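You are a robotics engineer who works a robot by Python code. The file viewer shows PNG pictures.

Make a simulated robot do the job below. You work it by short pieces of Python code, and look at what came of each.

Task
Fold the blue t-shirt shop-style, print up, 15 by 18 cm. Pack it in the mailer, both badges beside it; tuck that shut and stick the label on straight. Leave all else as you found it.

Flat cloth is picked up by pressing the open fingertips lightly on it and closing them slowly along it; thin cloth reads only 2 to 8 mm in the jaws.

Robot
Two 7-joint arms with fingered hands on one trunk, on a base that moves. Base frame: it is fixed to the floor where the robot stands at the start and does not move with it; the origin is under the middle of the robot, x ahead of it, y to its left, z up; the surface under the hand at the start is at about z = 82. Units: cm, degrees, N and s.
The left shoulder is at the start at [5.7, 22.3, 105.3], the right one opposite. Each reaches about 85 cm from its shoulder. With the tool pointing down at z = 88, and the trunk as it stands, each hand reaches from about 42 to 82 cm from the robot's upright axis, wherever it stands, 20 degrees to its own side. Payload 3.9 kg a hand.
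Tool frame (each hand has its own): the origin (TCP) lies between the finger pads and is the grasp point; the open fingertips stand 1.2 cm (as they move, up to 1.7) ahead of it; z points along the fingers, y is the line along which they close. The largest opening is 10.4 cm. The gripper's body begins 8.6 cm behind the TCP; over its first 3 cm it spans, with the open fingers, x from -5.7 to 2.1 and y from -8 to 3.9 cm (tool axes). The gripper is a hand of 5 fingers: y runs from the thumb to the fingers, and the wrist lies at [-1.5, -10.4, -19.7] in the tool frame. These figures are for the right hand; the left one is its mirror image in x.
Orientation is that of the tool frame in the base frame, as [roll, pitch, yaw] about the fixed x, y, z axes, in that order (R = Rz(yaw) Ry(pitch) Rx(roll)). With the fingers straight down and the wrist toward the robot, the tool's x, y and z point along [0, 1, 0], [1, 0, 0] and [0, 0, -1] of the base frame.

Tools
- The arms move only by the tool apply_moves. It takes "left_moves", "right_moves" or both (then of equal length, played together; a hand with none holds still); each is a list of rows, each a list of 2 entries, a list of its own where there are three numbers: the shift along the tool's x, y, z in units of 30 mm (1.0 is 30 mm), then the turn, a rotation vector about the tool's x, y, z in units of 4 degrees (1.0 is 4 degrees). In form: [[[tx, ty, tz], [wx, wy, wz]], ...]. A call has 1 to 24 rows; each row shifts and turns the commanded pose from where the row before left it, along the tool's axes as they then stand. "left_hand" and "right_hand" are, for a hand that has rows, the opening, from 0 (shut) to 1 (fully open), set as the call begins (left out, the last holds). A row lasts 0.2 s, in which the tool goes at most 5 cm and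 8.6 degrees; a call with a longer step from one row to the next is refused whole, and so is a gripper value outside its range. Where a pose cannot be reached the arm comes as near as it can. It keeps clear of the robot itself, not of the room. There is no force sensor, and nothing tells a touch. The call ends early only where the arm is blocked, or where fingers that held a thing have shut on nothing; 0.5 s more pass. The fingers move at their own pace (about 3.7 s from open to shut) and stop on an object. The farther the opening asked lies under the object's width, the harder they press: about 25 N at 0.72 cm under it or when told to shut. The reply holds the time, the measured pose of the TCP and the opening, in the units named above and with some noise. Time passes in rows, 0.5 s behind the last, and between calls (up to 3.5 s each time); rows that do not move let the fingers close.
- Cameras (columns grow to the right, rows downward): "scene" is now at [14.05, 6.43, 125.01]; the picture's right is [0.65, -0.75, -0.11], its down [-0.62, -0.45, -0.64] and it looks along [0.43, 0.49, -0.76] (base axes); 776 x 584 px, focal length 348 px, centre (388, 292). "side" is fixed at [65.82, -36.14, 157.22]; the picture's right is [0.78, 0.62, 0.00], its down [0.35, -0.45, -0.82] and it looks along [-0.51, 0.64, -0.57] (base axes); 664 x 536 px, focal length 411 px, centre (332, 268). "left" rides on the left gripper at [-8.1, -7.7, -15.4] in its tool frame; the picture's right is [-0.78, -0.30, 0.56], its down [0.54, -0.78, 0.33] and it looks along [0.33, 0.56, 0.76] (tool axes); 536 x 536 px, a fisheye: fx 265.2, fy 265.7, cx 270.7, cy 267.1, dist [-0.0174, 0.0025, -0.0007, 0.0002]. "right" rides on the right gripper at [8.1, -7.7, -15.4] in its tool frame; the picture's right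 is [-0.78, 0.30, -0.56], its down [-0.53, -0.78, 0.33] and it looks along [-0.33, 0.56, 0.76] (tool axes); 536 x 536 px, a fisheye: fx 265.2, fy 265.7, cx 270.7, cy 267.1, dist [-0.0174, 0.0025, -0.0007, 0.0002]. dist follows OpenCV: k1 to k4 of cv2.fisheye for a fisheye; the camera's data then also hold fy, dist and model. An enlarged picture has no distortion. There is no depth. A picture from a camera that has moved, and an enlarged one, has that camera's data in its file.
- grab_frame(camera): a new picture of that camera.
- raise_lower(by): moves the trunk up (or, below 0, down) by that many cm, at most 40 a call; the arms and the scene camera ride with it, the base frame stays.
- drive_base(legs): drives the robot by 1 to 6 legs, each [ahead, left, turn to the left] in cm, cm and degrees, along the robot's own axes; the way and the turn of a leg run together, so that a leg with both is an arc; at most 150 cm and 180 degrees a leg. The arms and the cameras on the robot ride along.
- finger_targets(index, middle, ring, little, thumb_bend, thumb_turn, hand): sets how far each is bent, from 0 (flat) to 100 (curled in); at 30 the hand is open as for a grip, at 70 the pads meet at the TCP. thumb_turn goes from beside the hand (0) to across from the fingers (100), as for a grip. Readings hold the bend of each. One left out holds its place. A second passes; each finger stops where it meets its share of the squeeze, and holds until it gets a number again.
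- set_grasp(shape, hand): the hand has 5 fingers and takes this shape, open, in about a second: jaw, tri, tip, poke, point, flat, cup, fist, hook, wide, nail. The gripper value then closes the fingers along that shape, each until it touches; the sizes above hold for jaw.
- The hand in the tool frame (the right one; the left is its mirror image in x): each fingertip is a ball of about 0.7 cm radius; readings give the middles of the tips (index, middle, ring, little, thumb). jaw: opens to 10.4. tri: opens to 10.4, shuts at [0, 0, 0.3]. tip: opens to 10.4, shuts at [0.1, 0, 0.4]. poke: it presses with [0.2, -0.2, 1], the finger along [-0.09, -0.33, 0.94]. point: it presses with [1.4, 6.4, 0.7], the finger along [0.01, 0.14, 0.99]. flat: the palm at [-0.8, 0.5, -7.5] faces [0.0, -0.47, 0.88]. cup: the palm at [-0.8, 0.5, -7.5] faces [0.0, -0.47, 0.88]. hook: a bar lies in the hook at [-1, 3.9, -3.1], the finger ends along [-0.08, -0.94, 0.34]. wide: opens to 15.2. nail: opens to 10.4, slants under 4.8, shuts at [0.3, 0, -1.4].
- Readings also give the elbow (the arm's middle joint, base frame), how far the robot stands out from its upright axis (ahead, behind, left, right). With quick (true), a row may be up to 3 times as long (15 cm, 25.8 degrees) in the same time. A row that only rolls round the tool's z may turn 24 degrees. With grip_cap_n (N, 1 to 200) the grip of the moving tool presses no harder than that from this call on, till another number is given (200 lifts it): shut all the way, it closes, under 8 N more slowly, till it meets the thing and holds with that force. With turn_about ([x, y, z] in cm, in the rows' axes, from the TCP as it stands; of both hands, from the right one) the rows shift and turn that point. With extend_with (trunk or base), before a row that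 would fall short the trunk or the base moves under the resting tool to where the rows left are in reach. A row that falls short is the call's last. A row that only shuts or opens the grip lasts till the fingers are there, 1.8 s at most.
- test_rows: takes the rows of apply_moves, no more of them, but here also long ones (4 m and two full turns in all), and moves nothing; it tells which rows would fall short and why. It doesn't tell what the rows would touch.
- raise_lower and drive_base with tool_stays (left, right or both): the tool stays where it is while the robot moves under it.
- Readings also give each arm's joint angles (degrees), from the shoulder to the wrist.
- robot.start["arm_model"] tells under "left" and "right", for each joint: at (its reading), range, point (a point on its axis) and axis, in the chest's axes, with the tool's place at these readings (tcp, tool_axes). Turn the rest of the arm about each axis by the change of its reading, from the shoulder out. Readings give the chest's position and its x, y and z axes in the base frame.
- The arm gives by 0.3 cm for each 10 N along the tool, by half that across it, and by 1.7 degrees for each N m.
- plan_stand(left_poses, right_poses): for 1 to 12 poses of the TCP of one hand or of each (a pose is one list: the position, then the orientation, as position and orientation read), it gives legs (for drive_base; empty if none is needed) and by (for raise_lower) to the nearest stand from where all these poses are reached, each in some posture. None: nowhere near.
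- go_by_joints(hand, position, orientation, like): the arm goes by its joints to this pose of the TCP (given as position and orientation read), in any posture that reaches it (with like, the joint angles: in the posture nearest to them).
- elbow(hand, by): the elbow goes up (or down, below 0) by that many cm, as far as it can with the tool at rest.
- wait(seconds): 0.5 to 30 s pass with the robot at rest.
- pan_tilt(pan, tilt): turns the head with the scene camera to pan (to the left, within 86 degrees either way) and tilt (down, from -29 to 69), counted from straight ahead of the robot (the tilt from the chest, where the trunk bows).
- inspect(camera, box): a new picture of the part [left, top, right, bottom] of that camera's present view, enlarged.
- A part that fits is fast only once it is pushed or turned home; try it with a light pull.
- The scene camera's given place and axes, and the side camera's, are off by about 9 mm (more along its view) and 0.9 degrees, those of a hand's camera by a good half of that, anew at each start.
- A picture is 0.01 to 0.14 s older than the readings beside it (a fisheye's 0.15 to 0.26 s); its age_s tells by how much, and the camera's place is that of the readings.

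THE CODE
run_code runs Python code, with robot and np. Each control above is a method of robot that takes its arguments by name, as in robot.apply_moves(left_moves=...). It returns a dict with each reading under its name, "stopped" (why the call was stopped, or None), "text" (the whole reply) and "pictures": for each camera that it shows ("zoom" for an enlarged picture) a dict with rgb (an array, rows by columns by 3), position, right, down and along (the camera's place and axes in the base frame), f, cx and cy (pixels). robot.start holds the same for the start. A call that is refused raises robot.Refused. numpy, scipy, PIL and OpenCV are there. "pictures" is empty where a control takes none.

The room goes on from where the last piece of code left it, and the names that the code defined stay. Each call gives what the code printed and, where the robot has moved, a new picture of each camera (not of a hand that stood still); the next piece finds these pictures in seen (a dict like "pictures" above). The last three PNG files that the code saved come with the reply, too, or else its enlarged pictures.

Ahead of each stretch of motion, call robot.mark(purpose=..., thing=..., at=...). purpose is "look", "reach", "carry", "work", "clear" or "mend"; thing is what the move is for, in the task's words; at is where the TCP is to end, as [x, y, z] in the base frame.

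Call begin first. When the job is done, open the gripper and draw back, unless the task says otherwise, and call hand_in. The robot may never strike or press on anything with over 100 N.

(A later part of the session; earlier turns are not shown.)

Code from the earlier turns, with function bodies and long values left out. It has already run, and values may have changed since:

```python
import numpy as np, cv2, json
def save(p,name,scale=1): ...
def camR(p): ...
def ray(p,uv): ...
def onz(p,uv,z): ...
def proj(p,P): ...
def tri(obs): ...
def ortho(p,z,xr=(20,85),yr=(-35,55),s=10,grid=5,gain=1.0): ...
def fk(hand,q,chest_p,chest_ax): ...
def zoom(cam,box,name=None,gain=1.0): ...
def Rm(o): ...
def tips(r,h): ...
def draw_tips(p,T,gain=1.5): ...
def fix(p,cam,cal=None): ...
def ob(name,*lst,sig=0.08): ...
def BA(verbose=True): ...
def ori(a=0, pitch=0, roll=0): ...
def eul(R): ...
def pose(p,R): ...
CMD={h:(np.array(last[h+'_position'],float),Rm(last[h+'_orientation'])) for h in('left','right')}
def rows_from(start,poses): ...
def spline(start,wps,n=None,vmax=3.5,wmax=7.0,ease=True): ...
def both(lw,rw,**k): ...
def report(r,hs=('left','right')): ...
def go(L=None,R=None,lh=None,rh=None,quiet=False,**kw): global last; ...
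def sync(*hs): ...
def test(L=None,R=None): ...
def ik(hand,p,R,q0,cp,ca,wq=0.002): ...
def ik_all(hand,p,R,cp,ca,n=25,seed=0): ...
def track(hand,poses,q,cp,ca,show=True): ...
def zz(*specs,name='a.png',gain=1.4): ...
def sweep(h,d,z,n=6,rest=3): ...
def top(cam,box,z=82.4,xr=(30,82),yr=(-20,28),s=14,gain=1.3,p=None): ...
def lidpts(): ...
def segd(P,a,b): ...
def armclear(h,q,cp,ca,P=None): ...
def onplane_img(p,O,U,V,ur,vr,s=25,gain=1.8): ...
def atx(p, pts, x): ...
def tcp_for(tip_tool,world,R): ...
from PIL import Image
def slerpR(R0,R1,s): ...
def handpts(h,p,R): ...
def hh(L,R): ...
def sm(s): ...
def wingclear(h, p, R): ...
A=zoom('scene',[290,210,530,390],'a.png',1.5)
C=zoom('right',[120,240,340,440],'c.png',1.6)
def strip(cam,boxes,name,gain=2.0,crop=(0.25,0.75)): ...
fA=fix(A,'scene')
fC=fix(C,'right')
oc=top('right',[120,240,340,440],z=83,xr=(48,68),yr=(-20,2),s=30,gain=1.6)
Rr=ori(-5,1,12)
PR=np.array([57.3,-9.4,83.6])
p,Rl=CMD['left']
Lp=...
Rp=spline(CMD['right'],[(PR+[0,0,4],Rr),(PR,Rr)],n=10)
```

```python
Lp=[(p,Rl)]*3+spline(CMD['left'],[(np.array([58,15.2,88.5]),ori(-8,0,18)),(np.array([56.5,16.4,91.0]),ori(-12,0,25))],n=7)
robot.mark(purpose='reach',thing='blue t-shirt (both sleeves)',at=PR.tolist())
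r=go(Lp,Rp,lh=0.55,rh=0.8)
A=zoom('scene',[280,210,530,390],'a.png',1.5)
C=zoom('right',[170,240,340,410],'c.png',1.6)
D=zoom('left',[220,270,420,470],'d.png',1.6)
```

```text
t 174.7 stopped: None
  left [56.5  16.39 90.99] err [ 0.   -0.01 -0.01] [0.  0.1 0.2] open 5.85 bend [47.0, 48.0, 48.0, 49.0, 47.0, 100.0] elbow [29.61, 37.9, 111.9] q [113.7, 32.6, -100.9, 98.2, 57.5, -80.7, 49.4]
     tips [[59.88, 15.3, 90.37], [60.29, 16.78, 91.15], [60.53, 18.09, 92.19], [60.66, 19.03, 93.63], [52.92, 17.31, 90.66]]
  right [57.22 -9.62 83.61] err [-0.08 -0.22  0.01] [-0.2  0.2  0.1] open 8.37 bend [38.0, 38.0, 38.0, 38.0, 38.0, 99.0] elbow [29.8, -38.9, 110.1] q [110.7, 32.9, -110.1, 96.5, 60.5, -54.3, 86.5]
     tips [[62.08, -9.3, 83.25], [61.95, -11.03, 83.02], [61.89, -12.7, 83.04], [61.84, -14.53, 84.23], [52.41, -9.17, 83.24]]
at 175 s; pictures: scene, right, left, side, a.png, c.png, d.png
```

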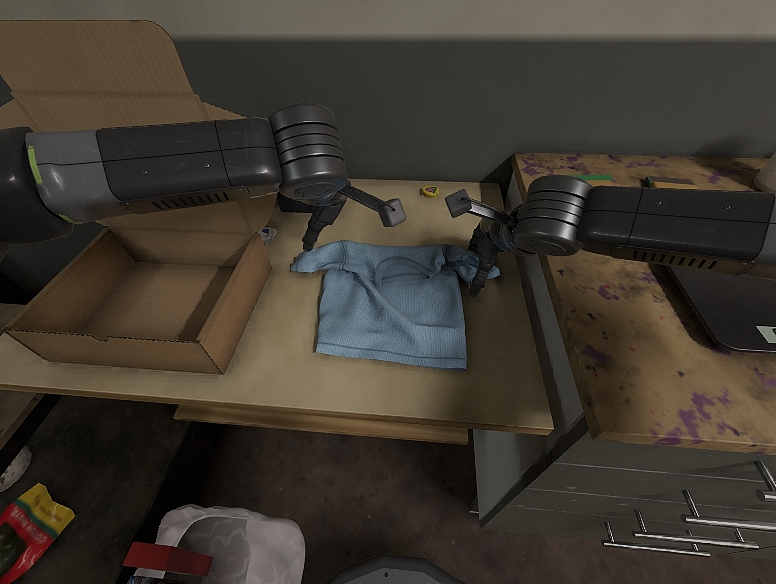

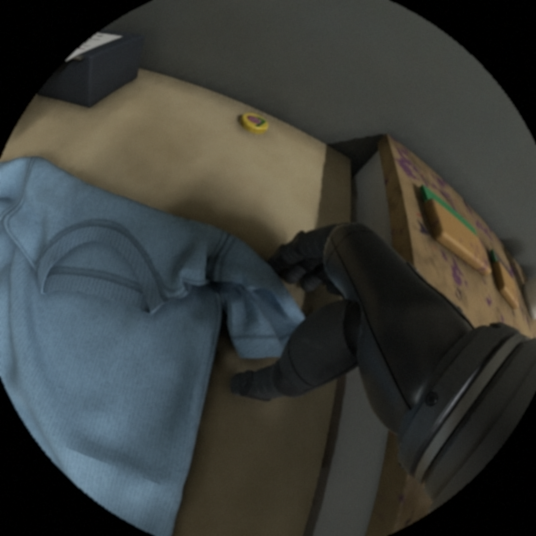

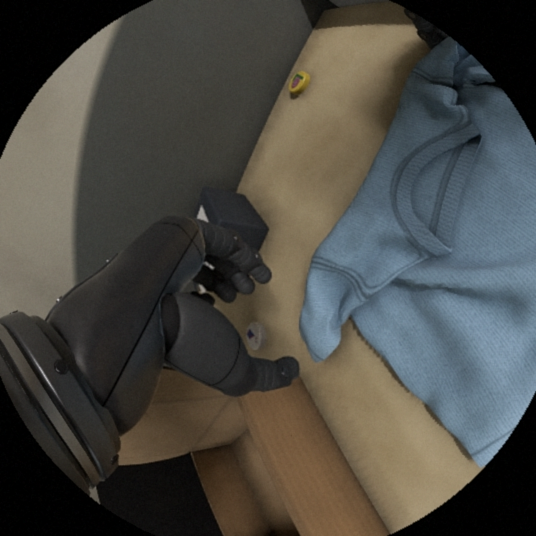

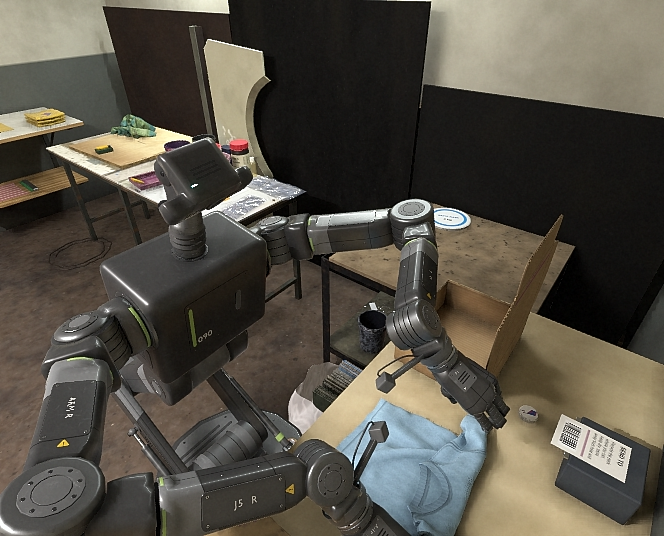

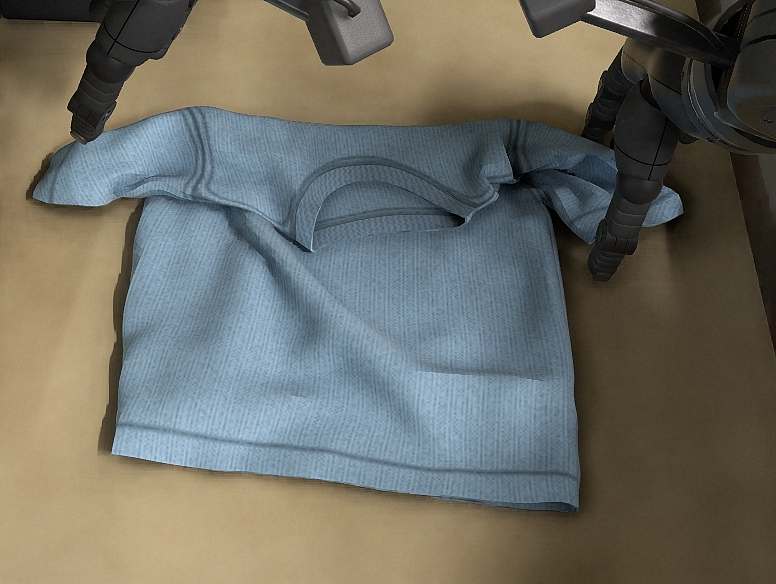

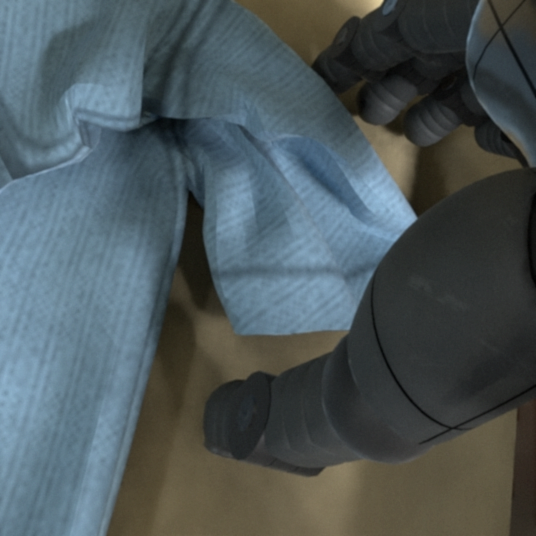

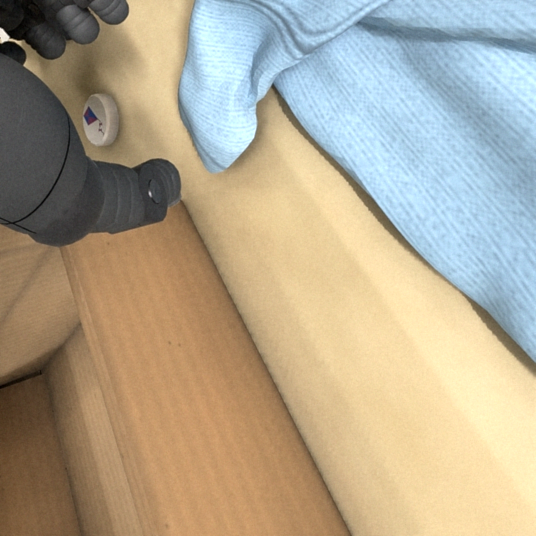

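```python
fA=fix(A,'scene'); fD=fix(D,'left')
D2=zoom('left',[270,230,430,390],'d.png',1.6); fD2=fix(D2,'left')
print('cuff tip',tri([(fA,(33,197)),(fD,(214,173))]))
print('edge at sleeve',tri([(fA,(145,200)),(fD,(275,88))]))
print('shoulder pt',tri([(fA,(200,198)),(fD,(302,58))]))
for z in [83,84,85]:
    print(z,[onz(fA,uv,z).round(1) for uv in [(60,150),(130,125),(195,107),(110,203)]],[onz(fD,uv,z).round(1) for uv in [(180,100),(190,40),(255,130),(258,90)]])
oc=top('left',[270,230,430,390],z=83.5,xr=(48,68),yr=(6,28),s=30,gain=1.6)
Image.fromarray(oc).save('t.png')
```

```text
cuff tip (array([55.56, 22.58, 82.73]), array([0.12, 0.12]))
edge at sleeve (array([55.91, 16.17, 82.69]), array([0.02, 0.02]))
shoulder pt (array([54.73, 12.8 , 84.5 ]), array([0.29, 0.29]))
83 [array([59.5, 22. , 83. ]), array([62. , 18.3, 83. ]), array([64. , 14.7, 83. ]), array([55.2, 18. , 83. ])] [array([59.8, 21.6, 83. ]), array([61.6, 18.5, 83. ]), array([55.2, 18.3, 83. ]), array([56.3, 16.8, 83. ])]
84 [array([58.4, 21.5, 84. ]), array([60.9, 17.9, 84. ]), array([62.8, 14.3, 84. ]), array([54.2, 17.6, 84. ])] [array([59. , 20.7, 84. ]), array([60.7, 17.7, 84. ]), array([54.7, 17.6, 84. ]), array([55.8, 16.1, 84. ])]
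85 [array([57.3, 21. , 85. ]), array([59.7, 17.5, 85. ]), array([61.6, 14. , 85. ]), array([53.3, 17.2, 85. ])] [array([58.3, 19.7, 85. ]), array([59.9, 16.9, 85. ]), array([54.2, 16.8, 85. ]), array([55.3, 15.4, 85. ])]
at 175 s; pictures: d.png, t.png
```

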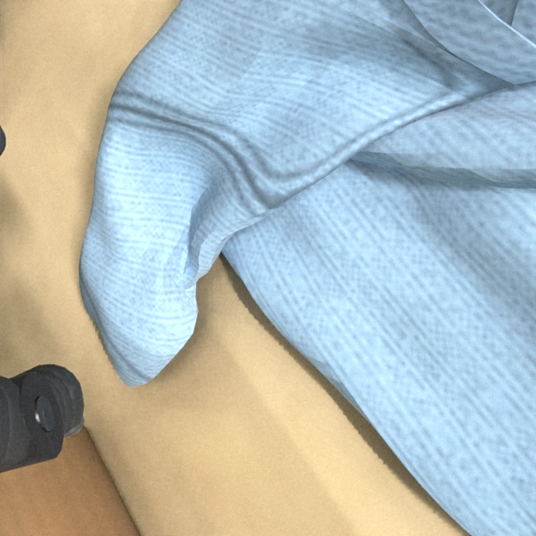

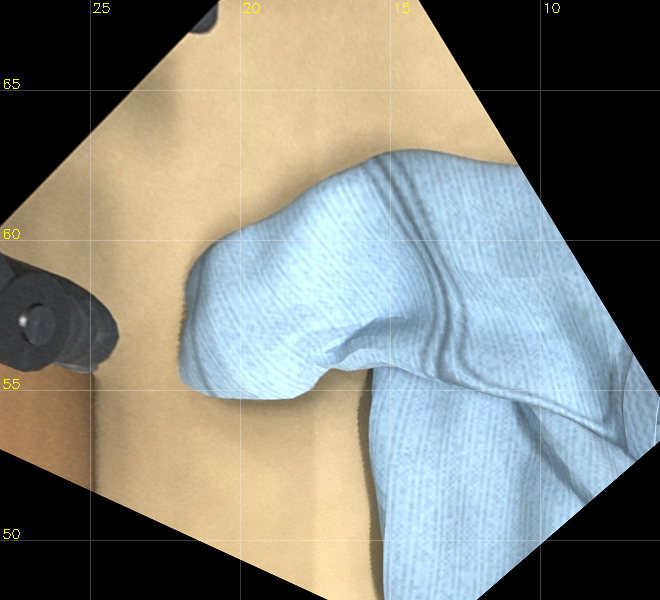

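```python
Rl=ori(-5,1,22); PL=np.array([58.0,18.4,83.5])
Lp=spline(CMD['left'],[(PL+[-0.2,-0.3,3],Rl),(PL,Rl)],n=7)
print([wingclear('left',*x) for x in Lp],hh(Lp,[CMD['right']]*7))
robot.mark(purpose='reach',thing='blue t-shirt (left sleeve)',at=PL.tolist())
r=go(Lp,None,lh=0.78,quiet=True)
pr,Rr=CMD['right']
n=16
Lp=[(PL+[0,0,0.1*min(1,i/8)],Rl) for i in range(n)]; Rp=[(pr+[0,0,0.15*min(1,i/8)],Rr) for i in range(n)]
robot.mark(purpose='work',thing='blue t-shirt (pinch both sleeves)',at=PL.tolist())
r=go(Lp,Rp,lh=0.0,rh=0.0)
zz(('right',[170,240,340,410]),('left',[200,250,370,420]),name='a.png',gain=1.6)
```

```text
[np.float64(1.9), np.float64(1.4), np.float64(0.8), np.float64(0.5), np.float64(0.7), np.float64(1.2), np.float64(1.7)] [4.5 4.6 4.8 5.1 5.6 6.2 6.6]
t 183.9 stopped: None
  left [57.93 18.31 83.57] err [-0.07 -0.09 -0.03] [-0.1 -0.1  0.1] open 0.0 bend [67.0, 71.0, 72.0, 72.0, 70.0, 100.0] elbow [30.1, 38.2, 108.0] q [105.7, 33.1, -104.0, 94.7, 50.2, -76.3, 58.5]
     tips [[58.37, 18.07, 82.96], [58.22, 19.44, 83.52], [57.98, 20.96, 84.49], [58.42, 21.83, 86.3], [57.05, 18.53, 83.28]]
  right [57.21 -9.63 83.84] err [-0.09 -0.23  0.09] [-0.2  0.1  0.1] open 0.0 bend [68.0, 71.0, 72.0, 48.0, 69.0, 100.0] elbow [29.8, -38.9, 110.3] q [110.7, 32.9, -110.0, 96.5, 60.6, -54.3, 86.4]
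     tips [[57.67, -8.91, 83.52], [57.21, -10.59, 83.13], [56.96, -12.3, 83.32], [60.66, -14.39, 84.26], [56.17, -9.44, 83.43]]
at 184 s; pictures: scene, right, left, side, a.png
```

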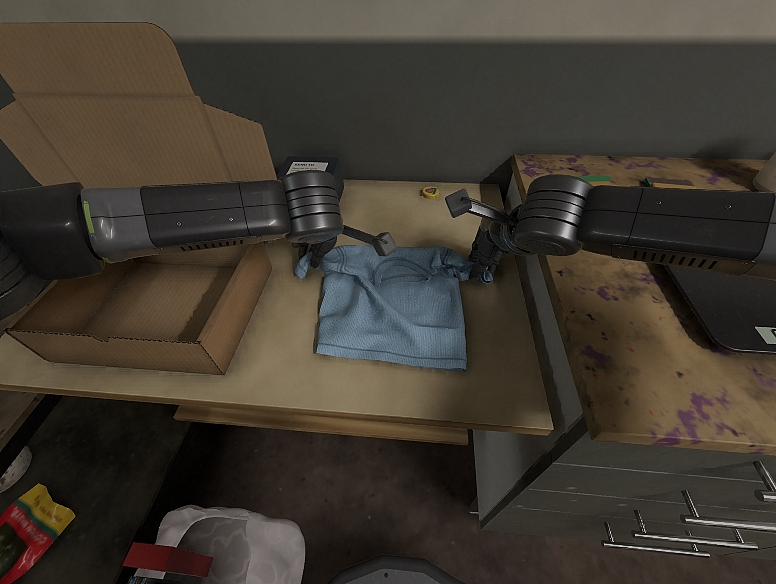

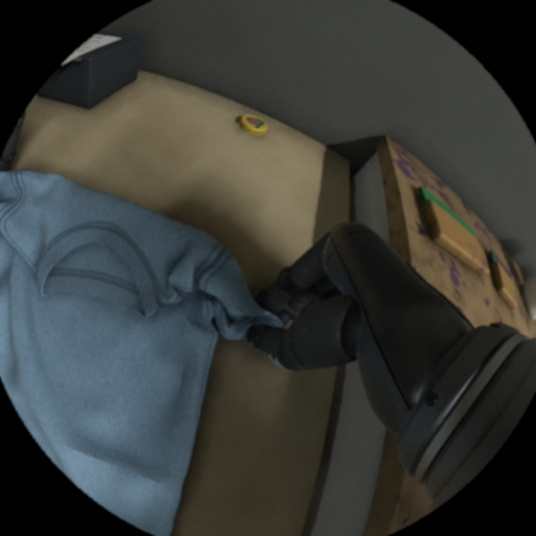

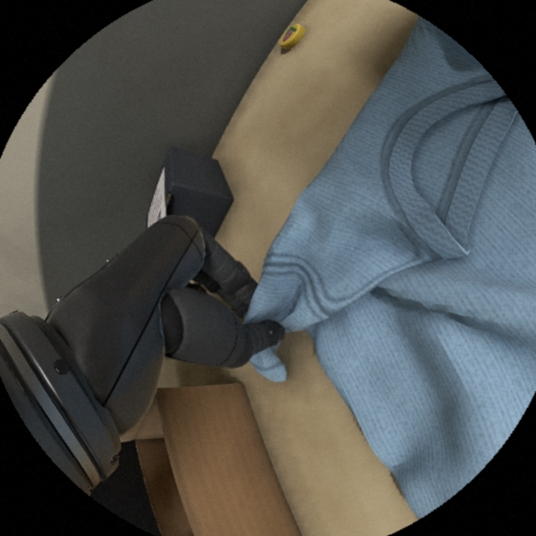

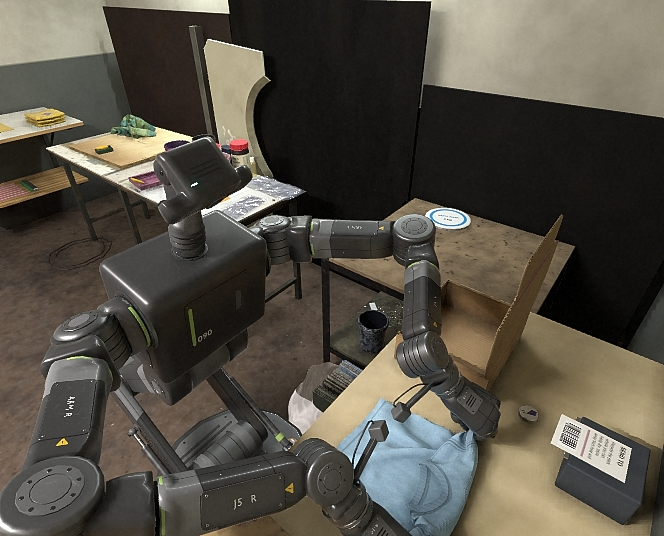

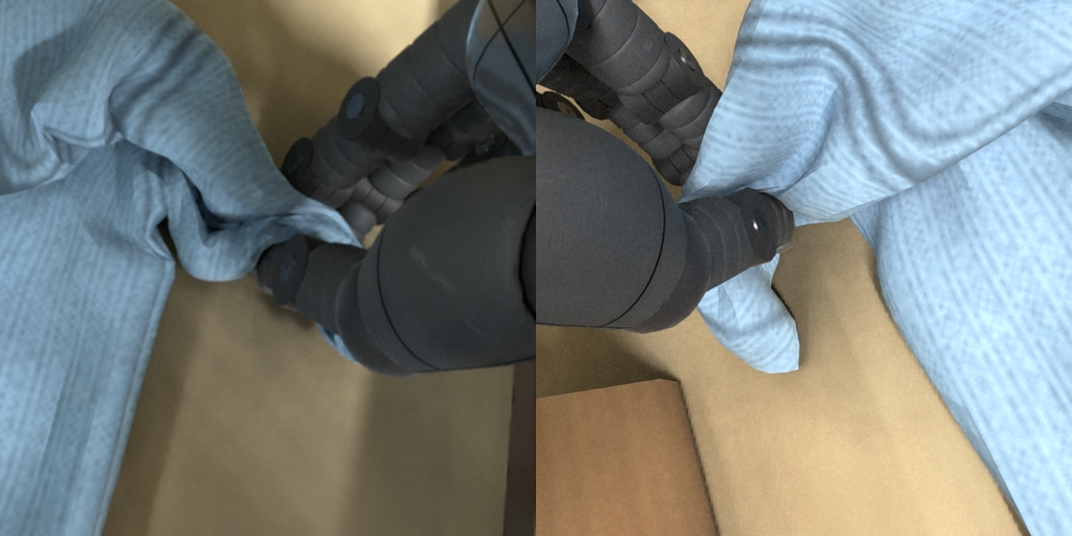

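```python
lw=[(np.array([55.5,17.0,87.5]),ori(-5,1,20)),(np.array([47,16.5,99]),ori(-5,3,8)),(np.array([37,16.5,111]),ori(-5,5,0))]
rw=[(np.array([55.2,-11.3,88]),ori(-3,1,6)),(np.array([47,-12.6,99]),ori(0,3,5)),(np.array([37,-12.8,111]),ori(3,5,5))]
L,R=both(lw,rw,n=18)
print([wingclear('left',*x) for x in L[:8]],hh(L,R))
print(np.round([np.linalg.norm(a[0]-b[0]) for a,b in zip(L,R)],1))
t=test(L,R)
robot.mark(purpose='mend',thing='blue t-shirt (let it hang from both sleeves)',at=[37,16.5,111])
r=go(L,R)
zz(('scene',[150,60,650,435]),('side',[240,280,480,500]),name='a.png')
```

```text
[np.float64(1.4), np.float64(1.3), np.float64(1.6), np.float64(1.8), np.float64(0.9), np.float64(1.0), np.float64(1.8), np.float64(2.9)] [ 6.5  6.2  5.9  5.9  6.3  6.7  7.1  7.5  8.   8.4  8.8  9.2  9.6 10.
 10.3 10.7 10.9 11. ]
[27.9 28.  28.1 28.4 28.6 28.7 28.9 29.  29.1 29.1 29.2 29.2 29.2 29.3
 29.3 29.3 29.3 29.3]
every row is in reach
left fingertips at the last pose, as now bent (base frame): [[37.4, 16.0, 110.5], [37.2, 17.5, 110.5], [37.1, 19.3, 110.8], [37.4, 20.8, 112.3], [36.0, 16.5, 110.5]]
right fingertips at the last pose, as now bent (base frame): [[37.3, -12.2, 110.6], [37.1, -14.0, 110.5], [37.0, -15.7, 110.8], [40.8, -17.2, 112.2], [35.8, -13.0, 110.5]]
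t 188.0 stopped: None
  left [ 36.92  16.45 110.94] err [-0.08 -0.05 -0.06] [0.1 0.2 0.1] open 0.0 bend [65.0, 71.0, 72.0, 72.0, 70.0, 100.0] elbow [19.6, 46.3, 118.0] q [133.3, 51.4, -75.2, 122.5, 91.6, -96.9, 67.0]
     tips [[37.55, 15.64, 110.55], [37.27, 17.26, 110.44], [37.01, 19.25, 110.8], [37.43, 20.73, 112.17], [36.21, 16.19, 110.61]]
  right [ 36.81 -13.   111.01] err [-0.19 -0.2   0.01] [0.1 0.1 0.1] open 0.0 bend [68.0, 71.0, 72.0, 48.0, 69.0, 100.0] elbow [17.1, -45.5, 123.1] q [148.6, 47.5, -93.3, 122.1, 97.0, -83.3, 75.0]
     tips [[37.19, -12.27, 110.64], [36.99, -14.02, 110.42], [36.94, -15.72, 110.8], [40.8, -17.17, 112.21], [35.71, -12.97, 110.55]]
at 188 s; pictures: scene, right, left, side, a.png
```

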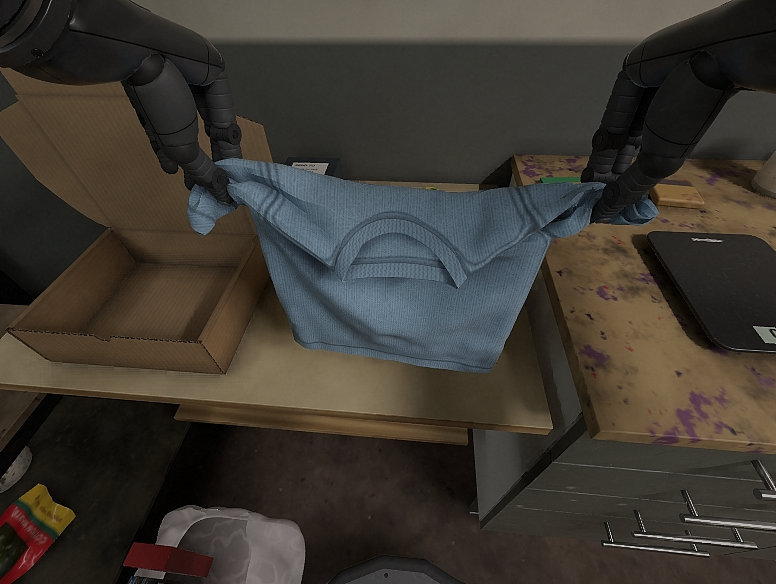

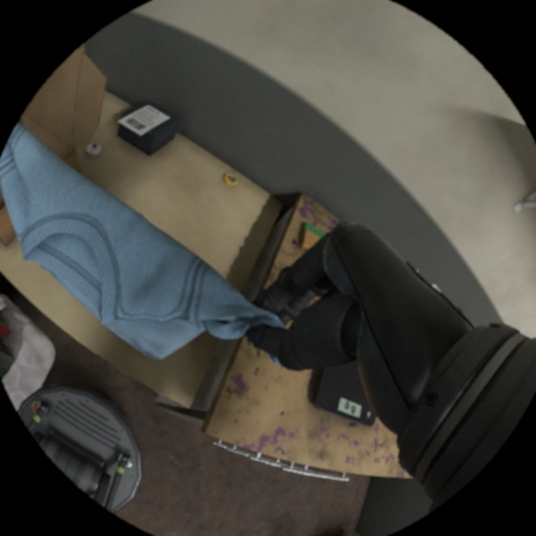

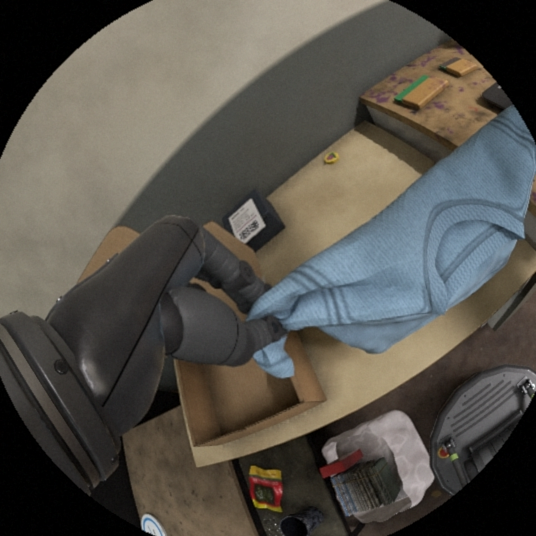

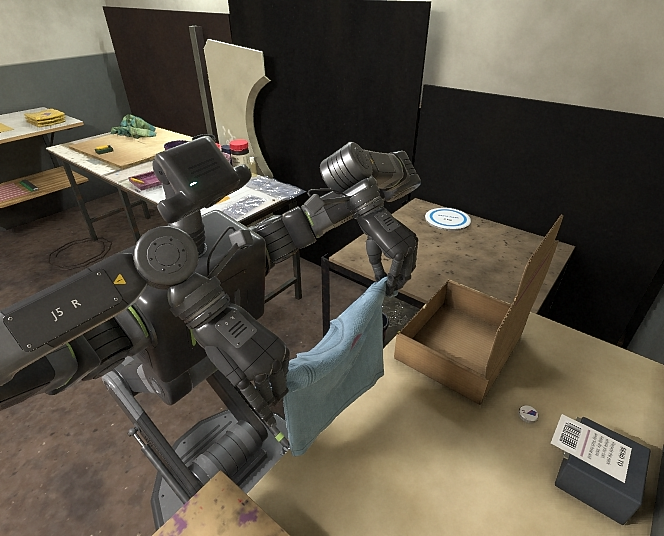

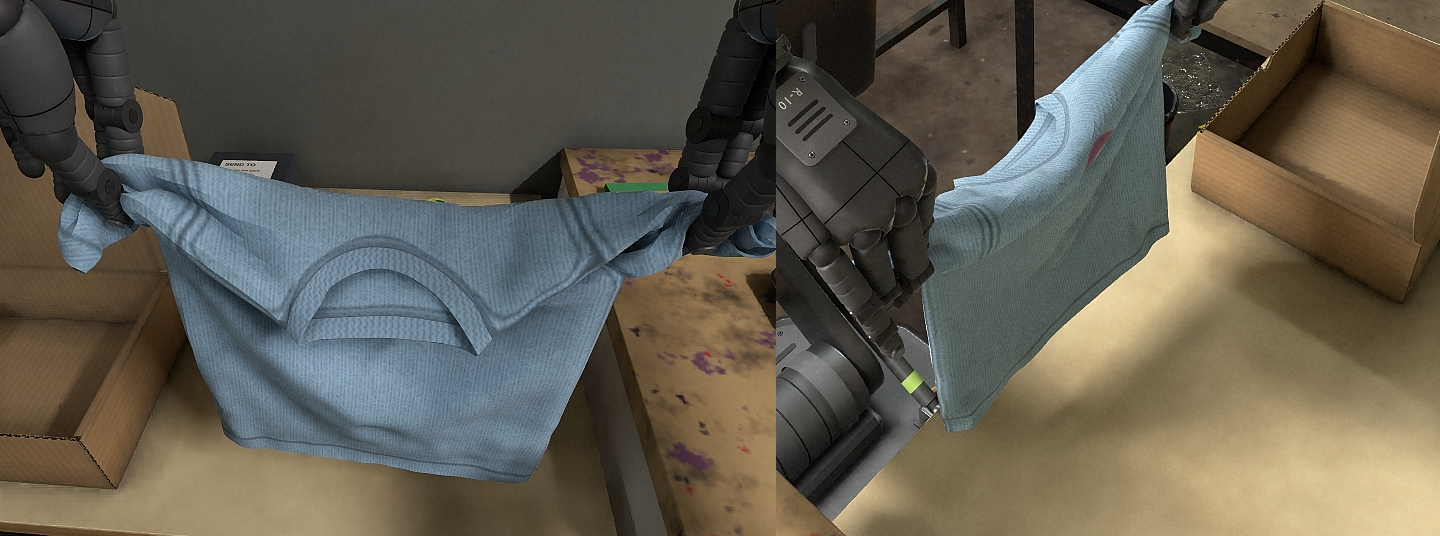

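```python
A=zoom('scene',[250,240,560,400],'a.png',1.5)
B=zoom('side',[270,320,420,470],'b.png',1.6)
```

```text
at 189 s; pictures: a.png, b.png
```

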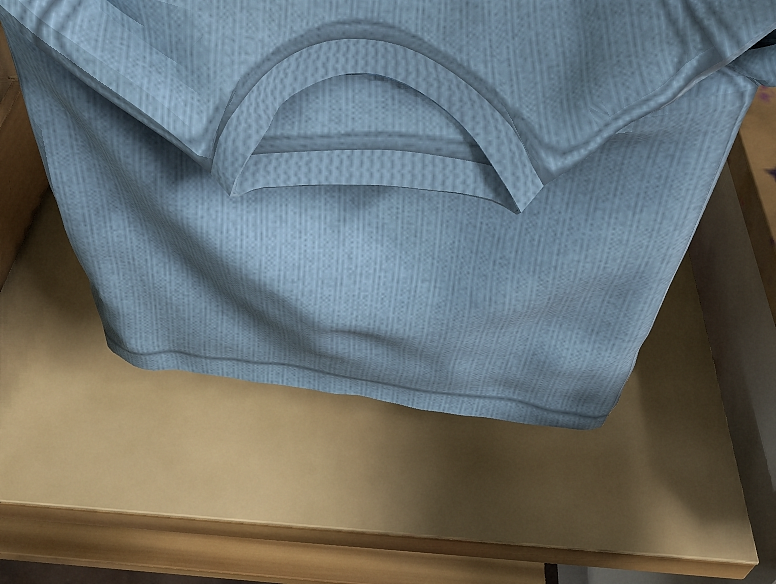

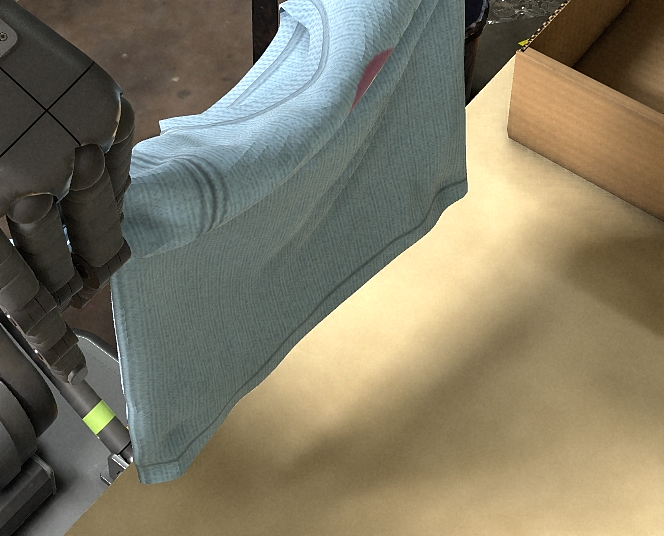

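```python
fA=fix(A,'scene'); fB=fix(B,'side')
print(tri([(fA,(108,347)),(fB,(467,192))]),tri([(fA,(598,429)),(fB,(141,483))]))
print(tri([(fA,(232,197)),(fB,(281,3))]),tri([(fA,(520,212)),(fB,(160,122))]))
```

```text
(array([37.41, 16.34, 87.7 ]), array([0.16, 0.16])) (array([34.53, -9.02, 87.46]), array([0.01, 0.01]))
(array([ 31.09,   6.44, 106.38]), array([0.23, 0.23])) (array([ 31.37,  -2.74, 105.89]), array([0.03, 0.03]))
at 189 s; pictures: none, as the robot has not moved
```

```python
W=[((34.2,1.7,106.3),3,0,3),((37,1.6,101.8),3,4,0),((43.5,1.5,96),2,10,-4),((51,1.5,90.2),0,18,-7),((56.5,1.5,86.6),0,21,-8),((59.3,1.5,84.9),0,21,-8)]
lw=[(np.array(c)+[-0.4,14.7,0],ori(-10,p,rl)) for c,p,rl,rr in W]
rw=[(np.array(c)+[0.4,-14.7,0],ori(5,p,rr)) for c,p,rl,rr in W]
L,R=both(lw,rw,n=20)
print([wingclear('left',*x) for x in L[10:]],hh(L,R))
def benchclear(h,p,R):
    d=[]
    for x,r in handpts(h,p,R)+[(p+R@np.array([-4.3 if h=='right' else 4.3,3.5,-1.2]),0.9),(p+R@np.array([-4.6 if h=='right' else 4.6,3.0,-5]),1.1)]:
        ye=np.interp(x[0],[28,89],[-19.0,-20.3])
        dy=max(x[1]-ye,0); dz=max(x[2]-88.6,0)
        d.append(np.hypot(dy,dz)-r)
    return round(min(d),1)
print([benchclear('right',*x) for x in R[10:]])
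t=test(L,R)
robot.mark(purpose='mend',thing='blue t-shirt (lay it flat again)',at=[58.9,16.2,84.9])
r=go(L,R)
o=top('scene',[270,210,540,400],z=82.5,xr=(30,70),yr=(-20,26),s=18,gain=1.6)
Image.fromarray(o).save('t.png')
```

```text
[np.float64(7.2), np.float64(5.6), np.float64(4.2), np.float64(3.1), np.float64(2.6), np.float64(2.9), np.float64(2.4), np.float64(2.2), np.float64(2.3), np.float64(2.4)] [11.1 11.2 11.4 11.6 10.8 10.   9.3  8.6  8.   7.3  6.7  6.1  5.6  5.
  4.7  4.5  4.3  4.3  4.3  4.3]
[np.float64(6.0), np.float64(5.0), np.float64(4.2), np.float64(3.5), np.float64(2.6), np.float64(2.0), np.float64(1.8), np.float64(1.9), np.float64(1.9), np.float64(1.9)]
every row is in reach
left fingertips at the last pose, as now bent (base frame): [[59.4, 15.6, 84.2], [59.2, 17.0, 84.7], [59.2, 18.8, 85.8], [59.6, 19.6, 87.6], [58.1, 16.1, 84.5]]
right fingertips at the last pose, as now bent (base frame): [[59.9, -12.8, 84.4], [59.8, -14.6, 84.6], [59.8, -16.1, 85.4], [63.7, -17.2, 86.8], [58.5, -13.5, 84.6]]
t 193.0 stopped: None
  left [58.88 16.17 84.83] err [-0.02 -0.03 -0.07] [0.  0.1 0.1] open 0.0 bend [66.0, 71.0, 72.0, 72.0, 70.0, 100.0] elbow [30.5, 37.3, 107.8] q [105.0, 31.4, -100.3, 92.0, 52.5, -74.8, 51.6]
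     tips [[59.44, 15.53, 84.14], [59.28, 17.09, 84.65], [59.18, 18.82, 85.71], [59.74, 19.67, 87.5], [58.11, 16.1, 84.47]]
  right [ 59.54 -13.35  84.94] err [-0.16 -0.15  0.04] [ 0.  -0.2  0. ] open 0.0 bend [68.0, 71.0, 72.0, 48.0, 69.0, 100.0] elbow [30.7, -36.3, 112.3] q [114.3, 27.8, -113.0, 88.5, 65.7, -60.7, 63.5]
     tips [[59.88, -12.72, 84.38], [59.71, -14.48, 84.6], [59.75, -16.04, 85.36], [63.72, -17.06, 86.8], [58.41, -13.44, 84.56]]
at 193 s; pictures: scene, right, left, side, t.png
```

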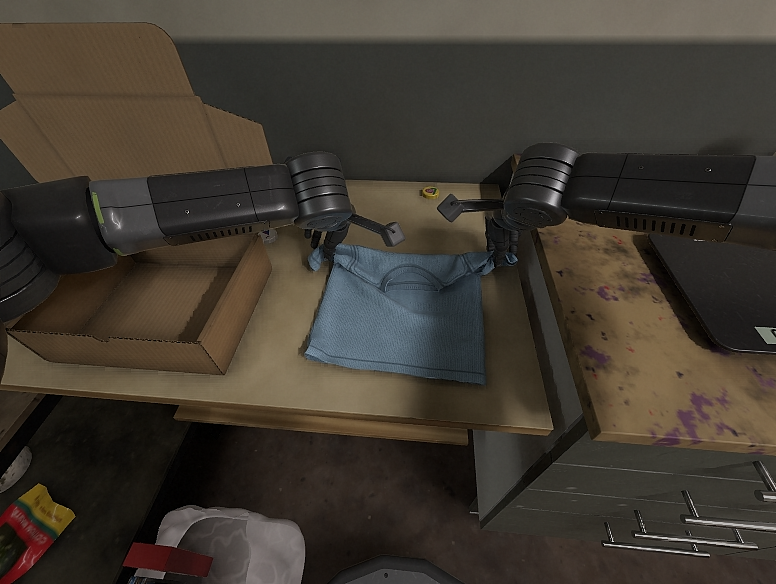

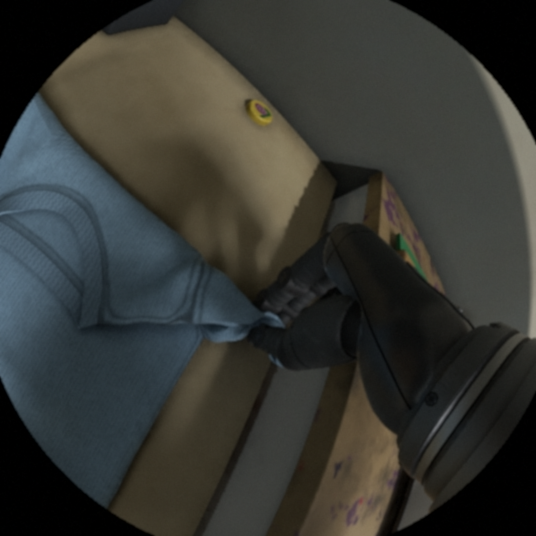

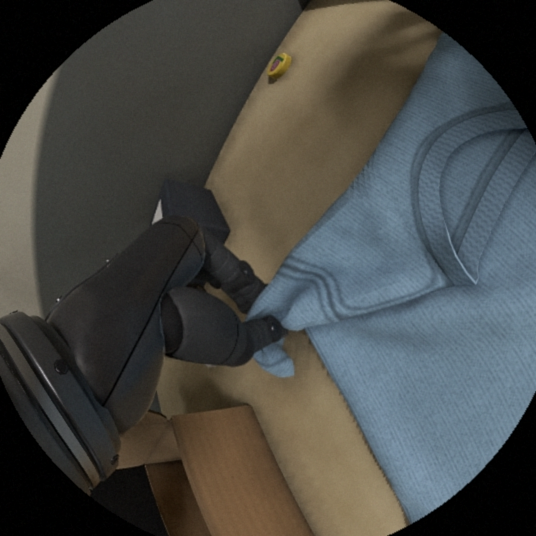

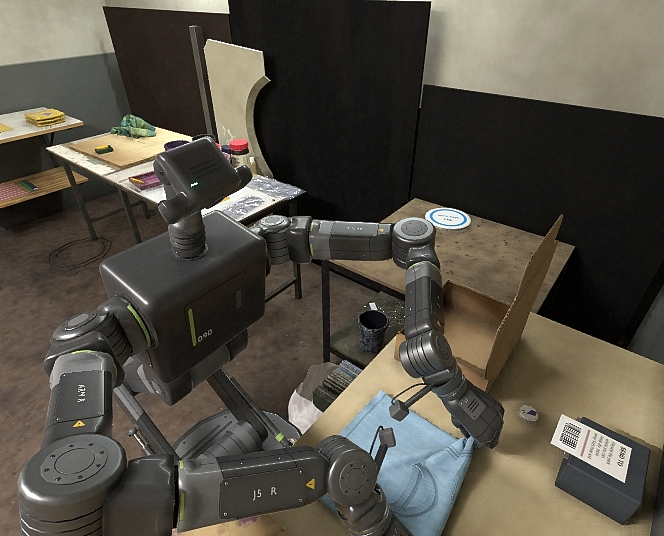

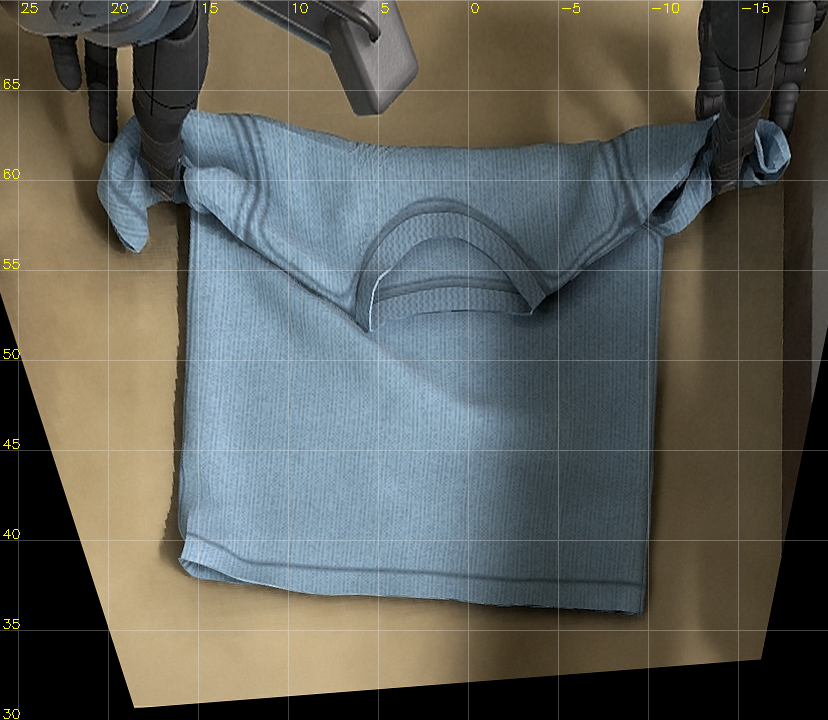

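```python
pl,Rl=CMD['left']; pr,Rr=CMD['right']
L,R=both([(pl+[-0.2,0,-0.6],Rl)],[(pr+[1.3,0,-0.6],Rr)],n=3)
robot.mark(purpose='mend',thing='blue t-shirt (square it)',at=(pr+[1.3,0,-0.6]).round(1).tolist())
r=go(L,R,quiet=True)
pl,Rl=CMD['left']; pr,Rr=CMD['right']
lw=[(pl+[0,-0.6,4.5],Rl),(np.array([55.5,9,92.5]),ori(-10,5,8)),(np.array([52.5,2.5,91]),ori(-10,5,0))]
rw=[(pr+[0,0.3,5],Rr),(np.array([53,-13,95]),ori(40,0,0)),(np.array([42,-12,96]),ori(80,0,0))]
L,R=both(lw,rw,n=17)
L=[(pl,Rl)]*4+L; R=[(pr,Rr)]*4+R
print([wingclear('left',*x) for x in L[3:12]],hh(L,R),[benchclear('right',*x) for x in R])
t=test(L,R)
```

```text
[np.float64(2.7), np.float64(2.5), np.float64(2.2), np.float64(2.1), np.float64(2.3), np.float64(2.5), np.float64(2.8), np.float64(3.6), np.float64(4.5)] [ 4.7  4.7  4.7  4.7  4.8  5.1  5.3  6.   7.   8.   8.8  9.5 10.2 10.6
  9.7  8.5  7.   5.5  4.1  3.2  2.7] [np.float64(1.9), np.float64(1.9), np.float64(1.9), np.float64(1.9), np.float64(2.0), np.float64(2.2), np.float64(3.2), np.float64(4.3), np.float64(4.8), np.float64(5.4), np.float64(5.9), np.float64(6.4), np.float64(6.6), np.float64(6.9), np.float64(7.1), np.float64(7.4), np.float64(7.6), np.float64(7.9), np.float64(8.1), np.float64(8.2), np.float64(8.3)]
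every row is in reach
left fingertips at the last pose, as now bent (base frame): [[53.0, 1.7, 90.5], [52.8, 3.1, 90.5], [52.8, 5.2, 90.9], [53.2, 6.7, 92.3], [51.6, 2.3, 90.6]]
right fingertips at the last pose, as now bent (base frame): [[41.3, -11.7, 95.5], [43.0, -12.3, 95.5], [44.6, -12.7, 96.0], [46.8, -9.2, 97.2], [41.6, -13.3, 95.6]]
at 195 s; pictures: scene, right, left, side
```

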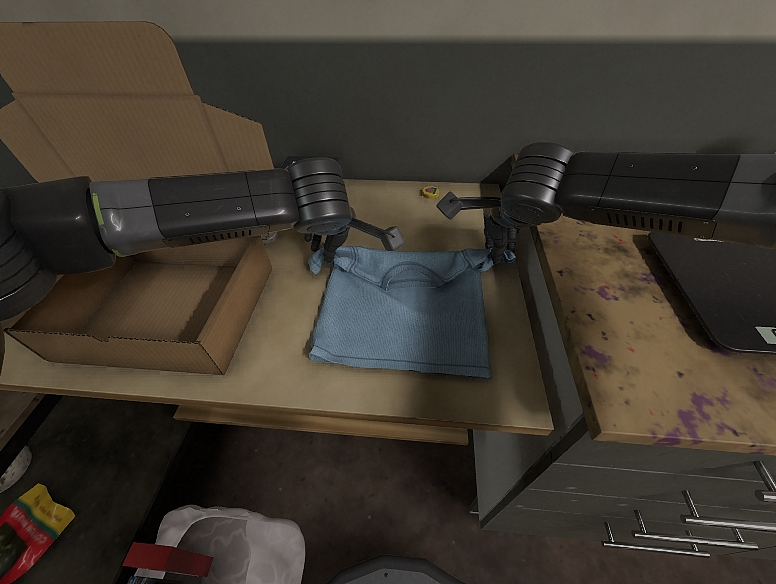

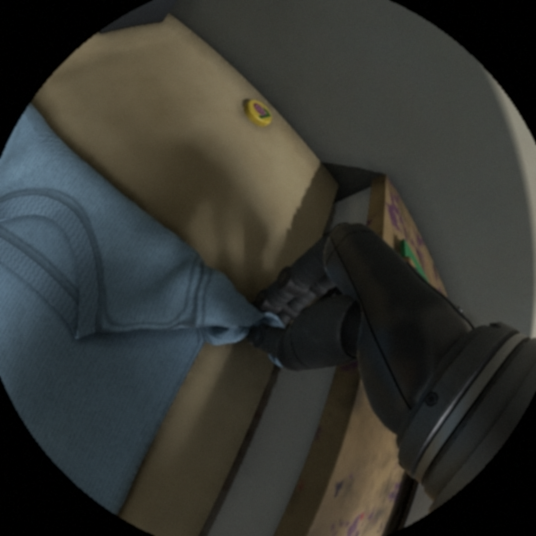

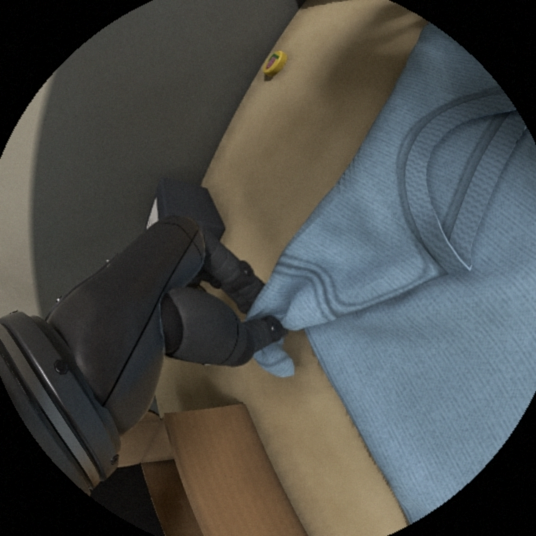

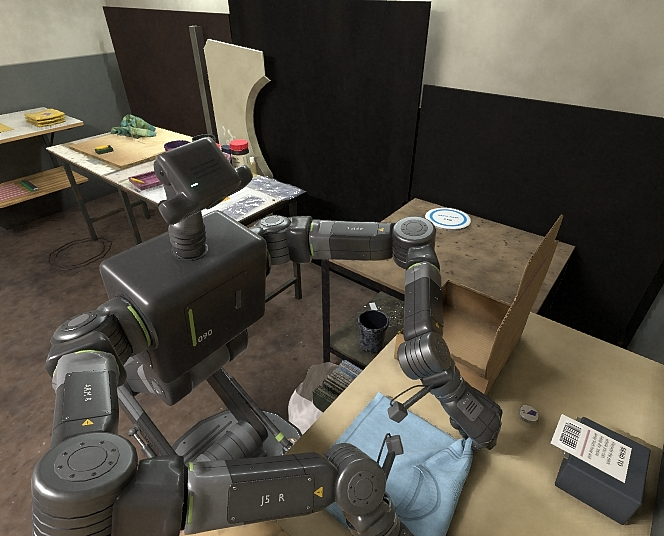

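```python
rw=[(pr+[0,0.3,5],Rr),(np.array([52,-14,95.5]),ori(42,0,0)),(np.array([40,-14.5,96]),ori(85,0,0))]
L,R=both(lw,rw,n=18)
L=[(pl,Rl)]*4+L; R=[(pr,Rr)]*4+R
print(hh(L,R).min(),min([benchclear('right',*x) for x in R]))
robot.mark(purpose='reach',thing='blue t-shirt (collar, to turn it back flat)',at=[52.5,2.5,91])
r=go(L,R,lh=0.42,rh=0.45)
A=zoom('scene',[330,220,500,320],'a.png',1.7)
D=zoom('left',[230,270,400,440],'d.png',1.6)
C=zoom('right',[100,100,330,330],'c.png',1.6)
```

```text
4.6 1.9
t 201.2 stopped: None
  left [52.45  2.49 90.96] err [-0.05 -0.01 -0.04] [0.  0.1 0.2] open 4.29 bend [53.0, 53.0, 53.0, 53.0, 54.0, 100.0] elbow [31.5, 35.0, 109.2] q [107.0, 27.0, -91.0, 103.4, 57.7, -75.3, 71.6]
     tips [[55.28, 1.43, 90.81], [55.49, 3.1, 90.75], [55.82, 4.64, 91.22], [56.23, 6.13, 92.41], [49.55, 3.06, 90.4]]
  right [ 39.87 -14.73  96.  ] err [-0.13 -0.23  0.  ] [ 0.2  0.2 -0.1] open 4.71 bend [52.0, 52.0, 52.0, 51.0, 52.0, 100.0] elbow [21.4, -48.4, 110.6] q [114.6, 55.1, -89.7, 108.6, 121.7, -67.3, -32.7]
     tips [[39.58, -11.67, 95.66], [41.32, -11.72, 95.68], [42.85, -11.85, 95.95], [44.41, -11.79, 97.25], [39.63, -17.86, 95.66]]
at 201 s; pictures: scene, right, left, side, a.png, d.png, c.png
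```

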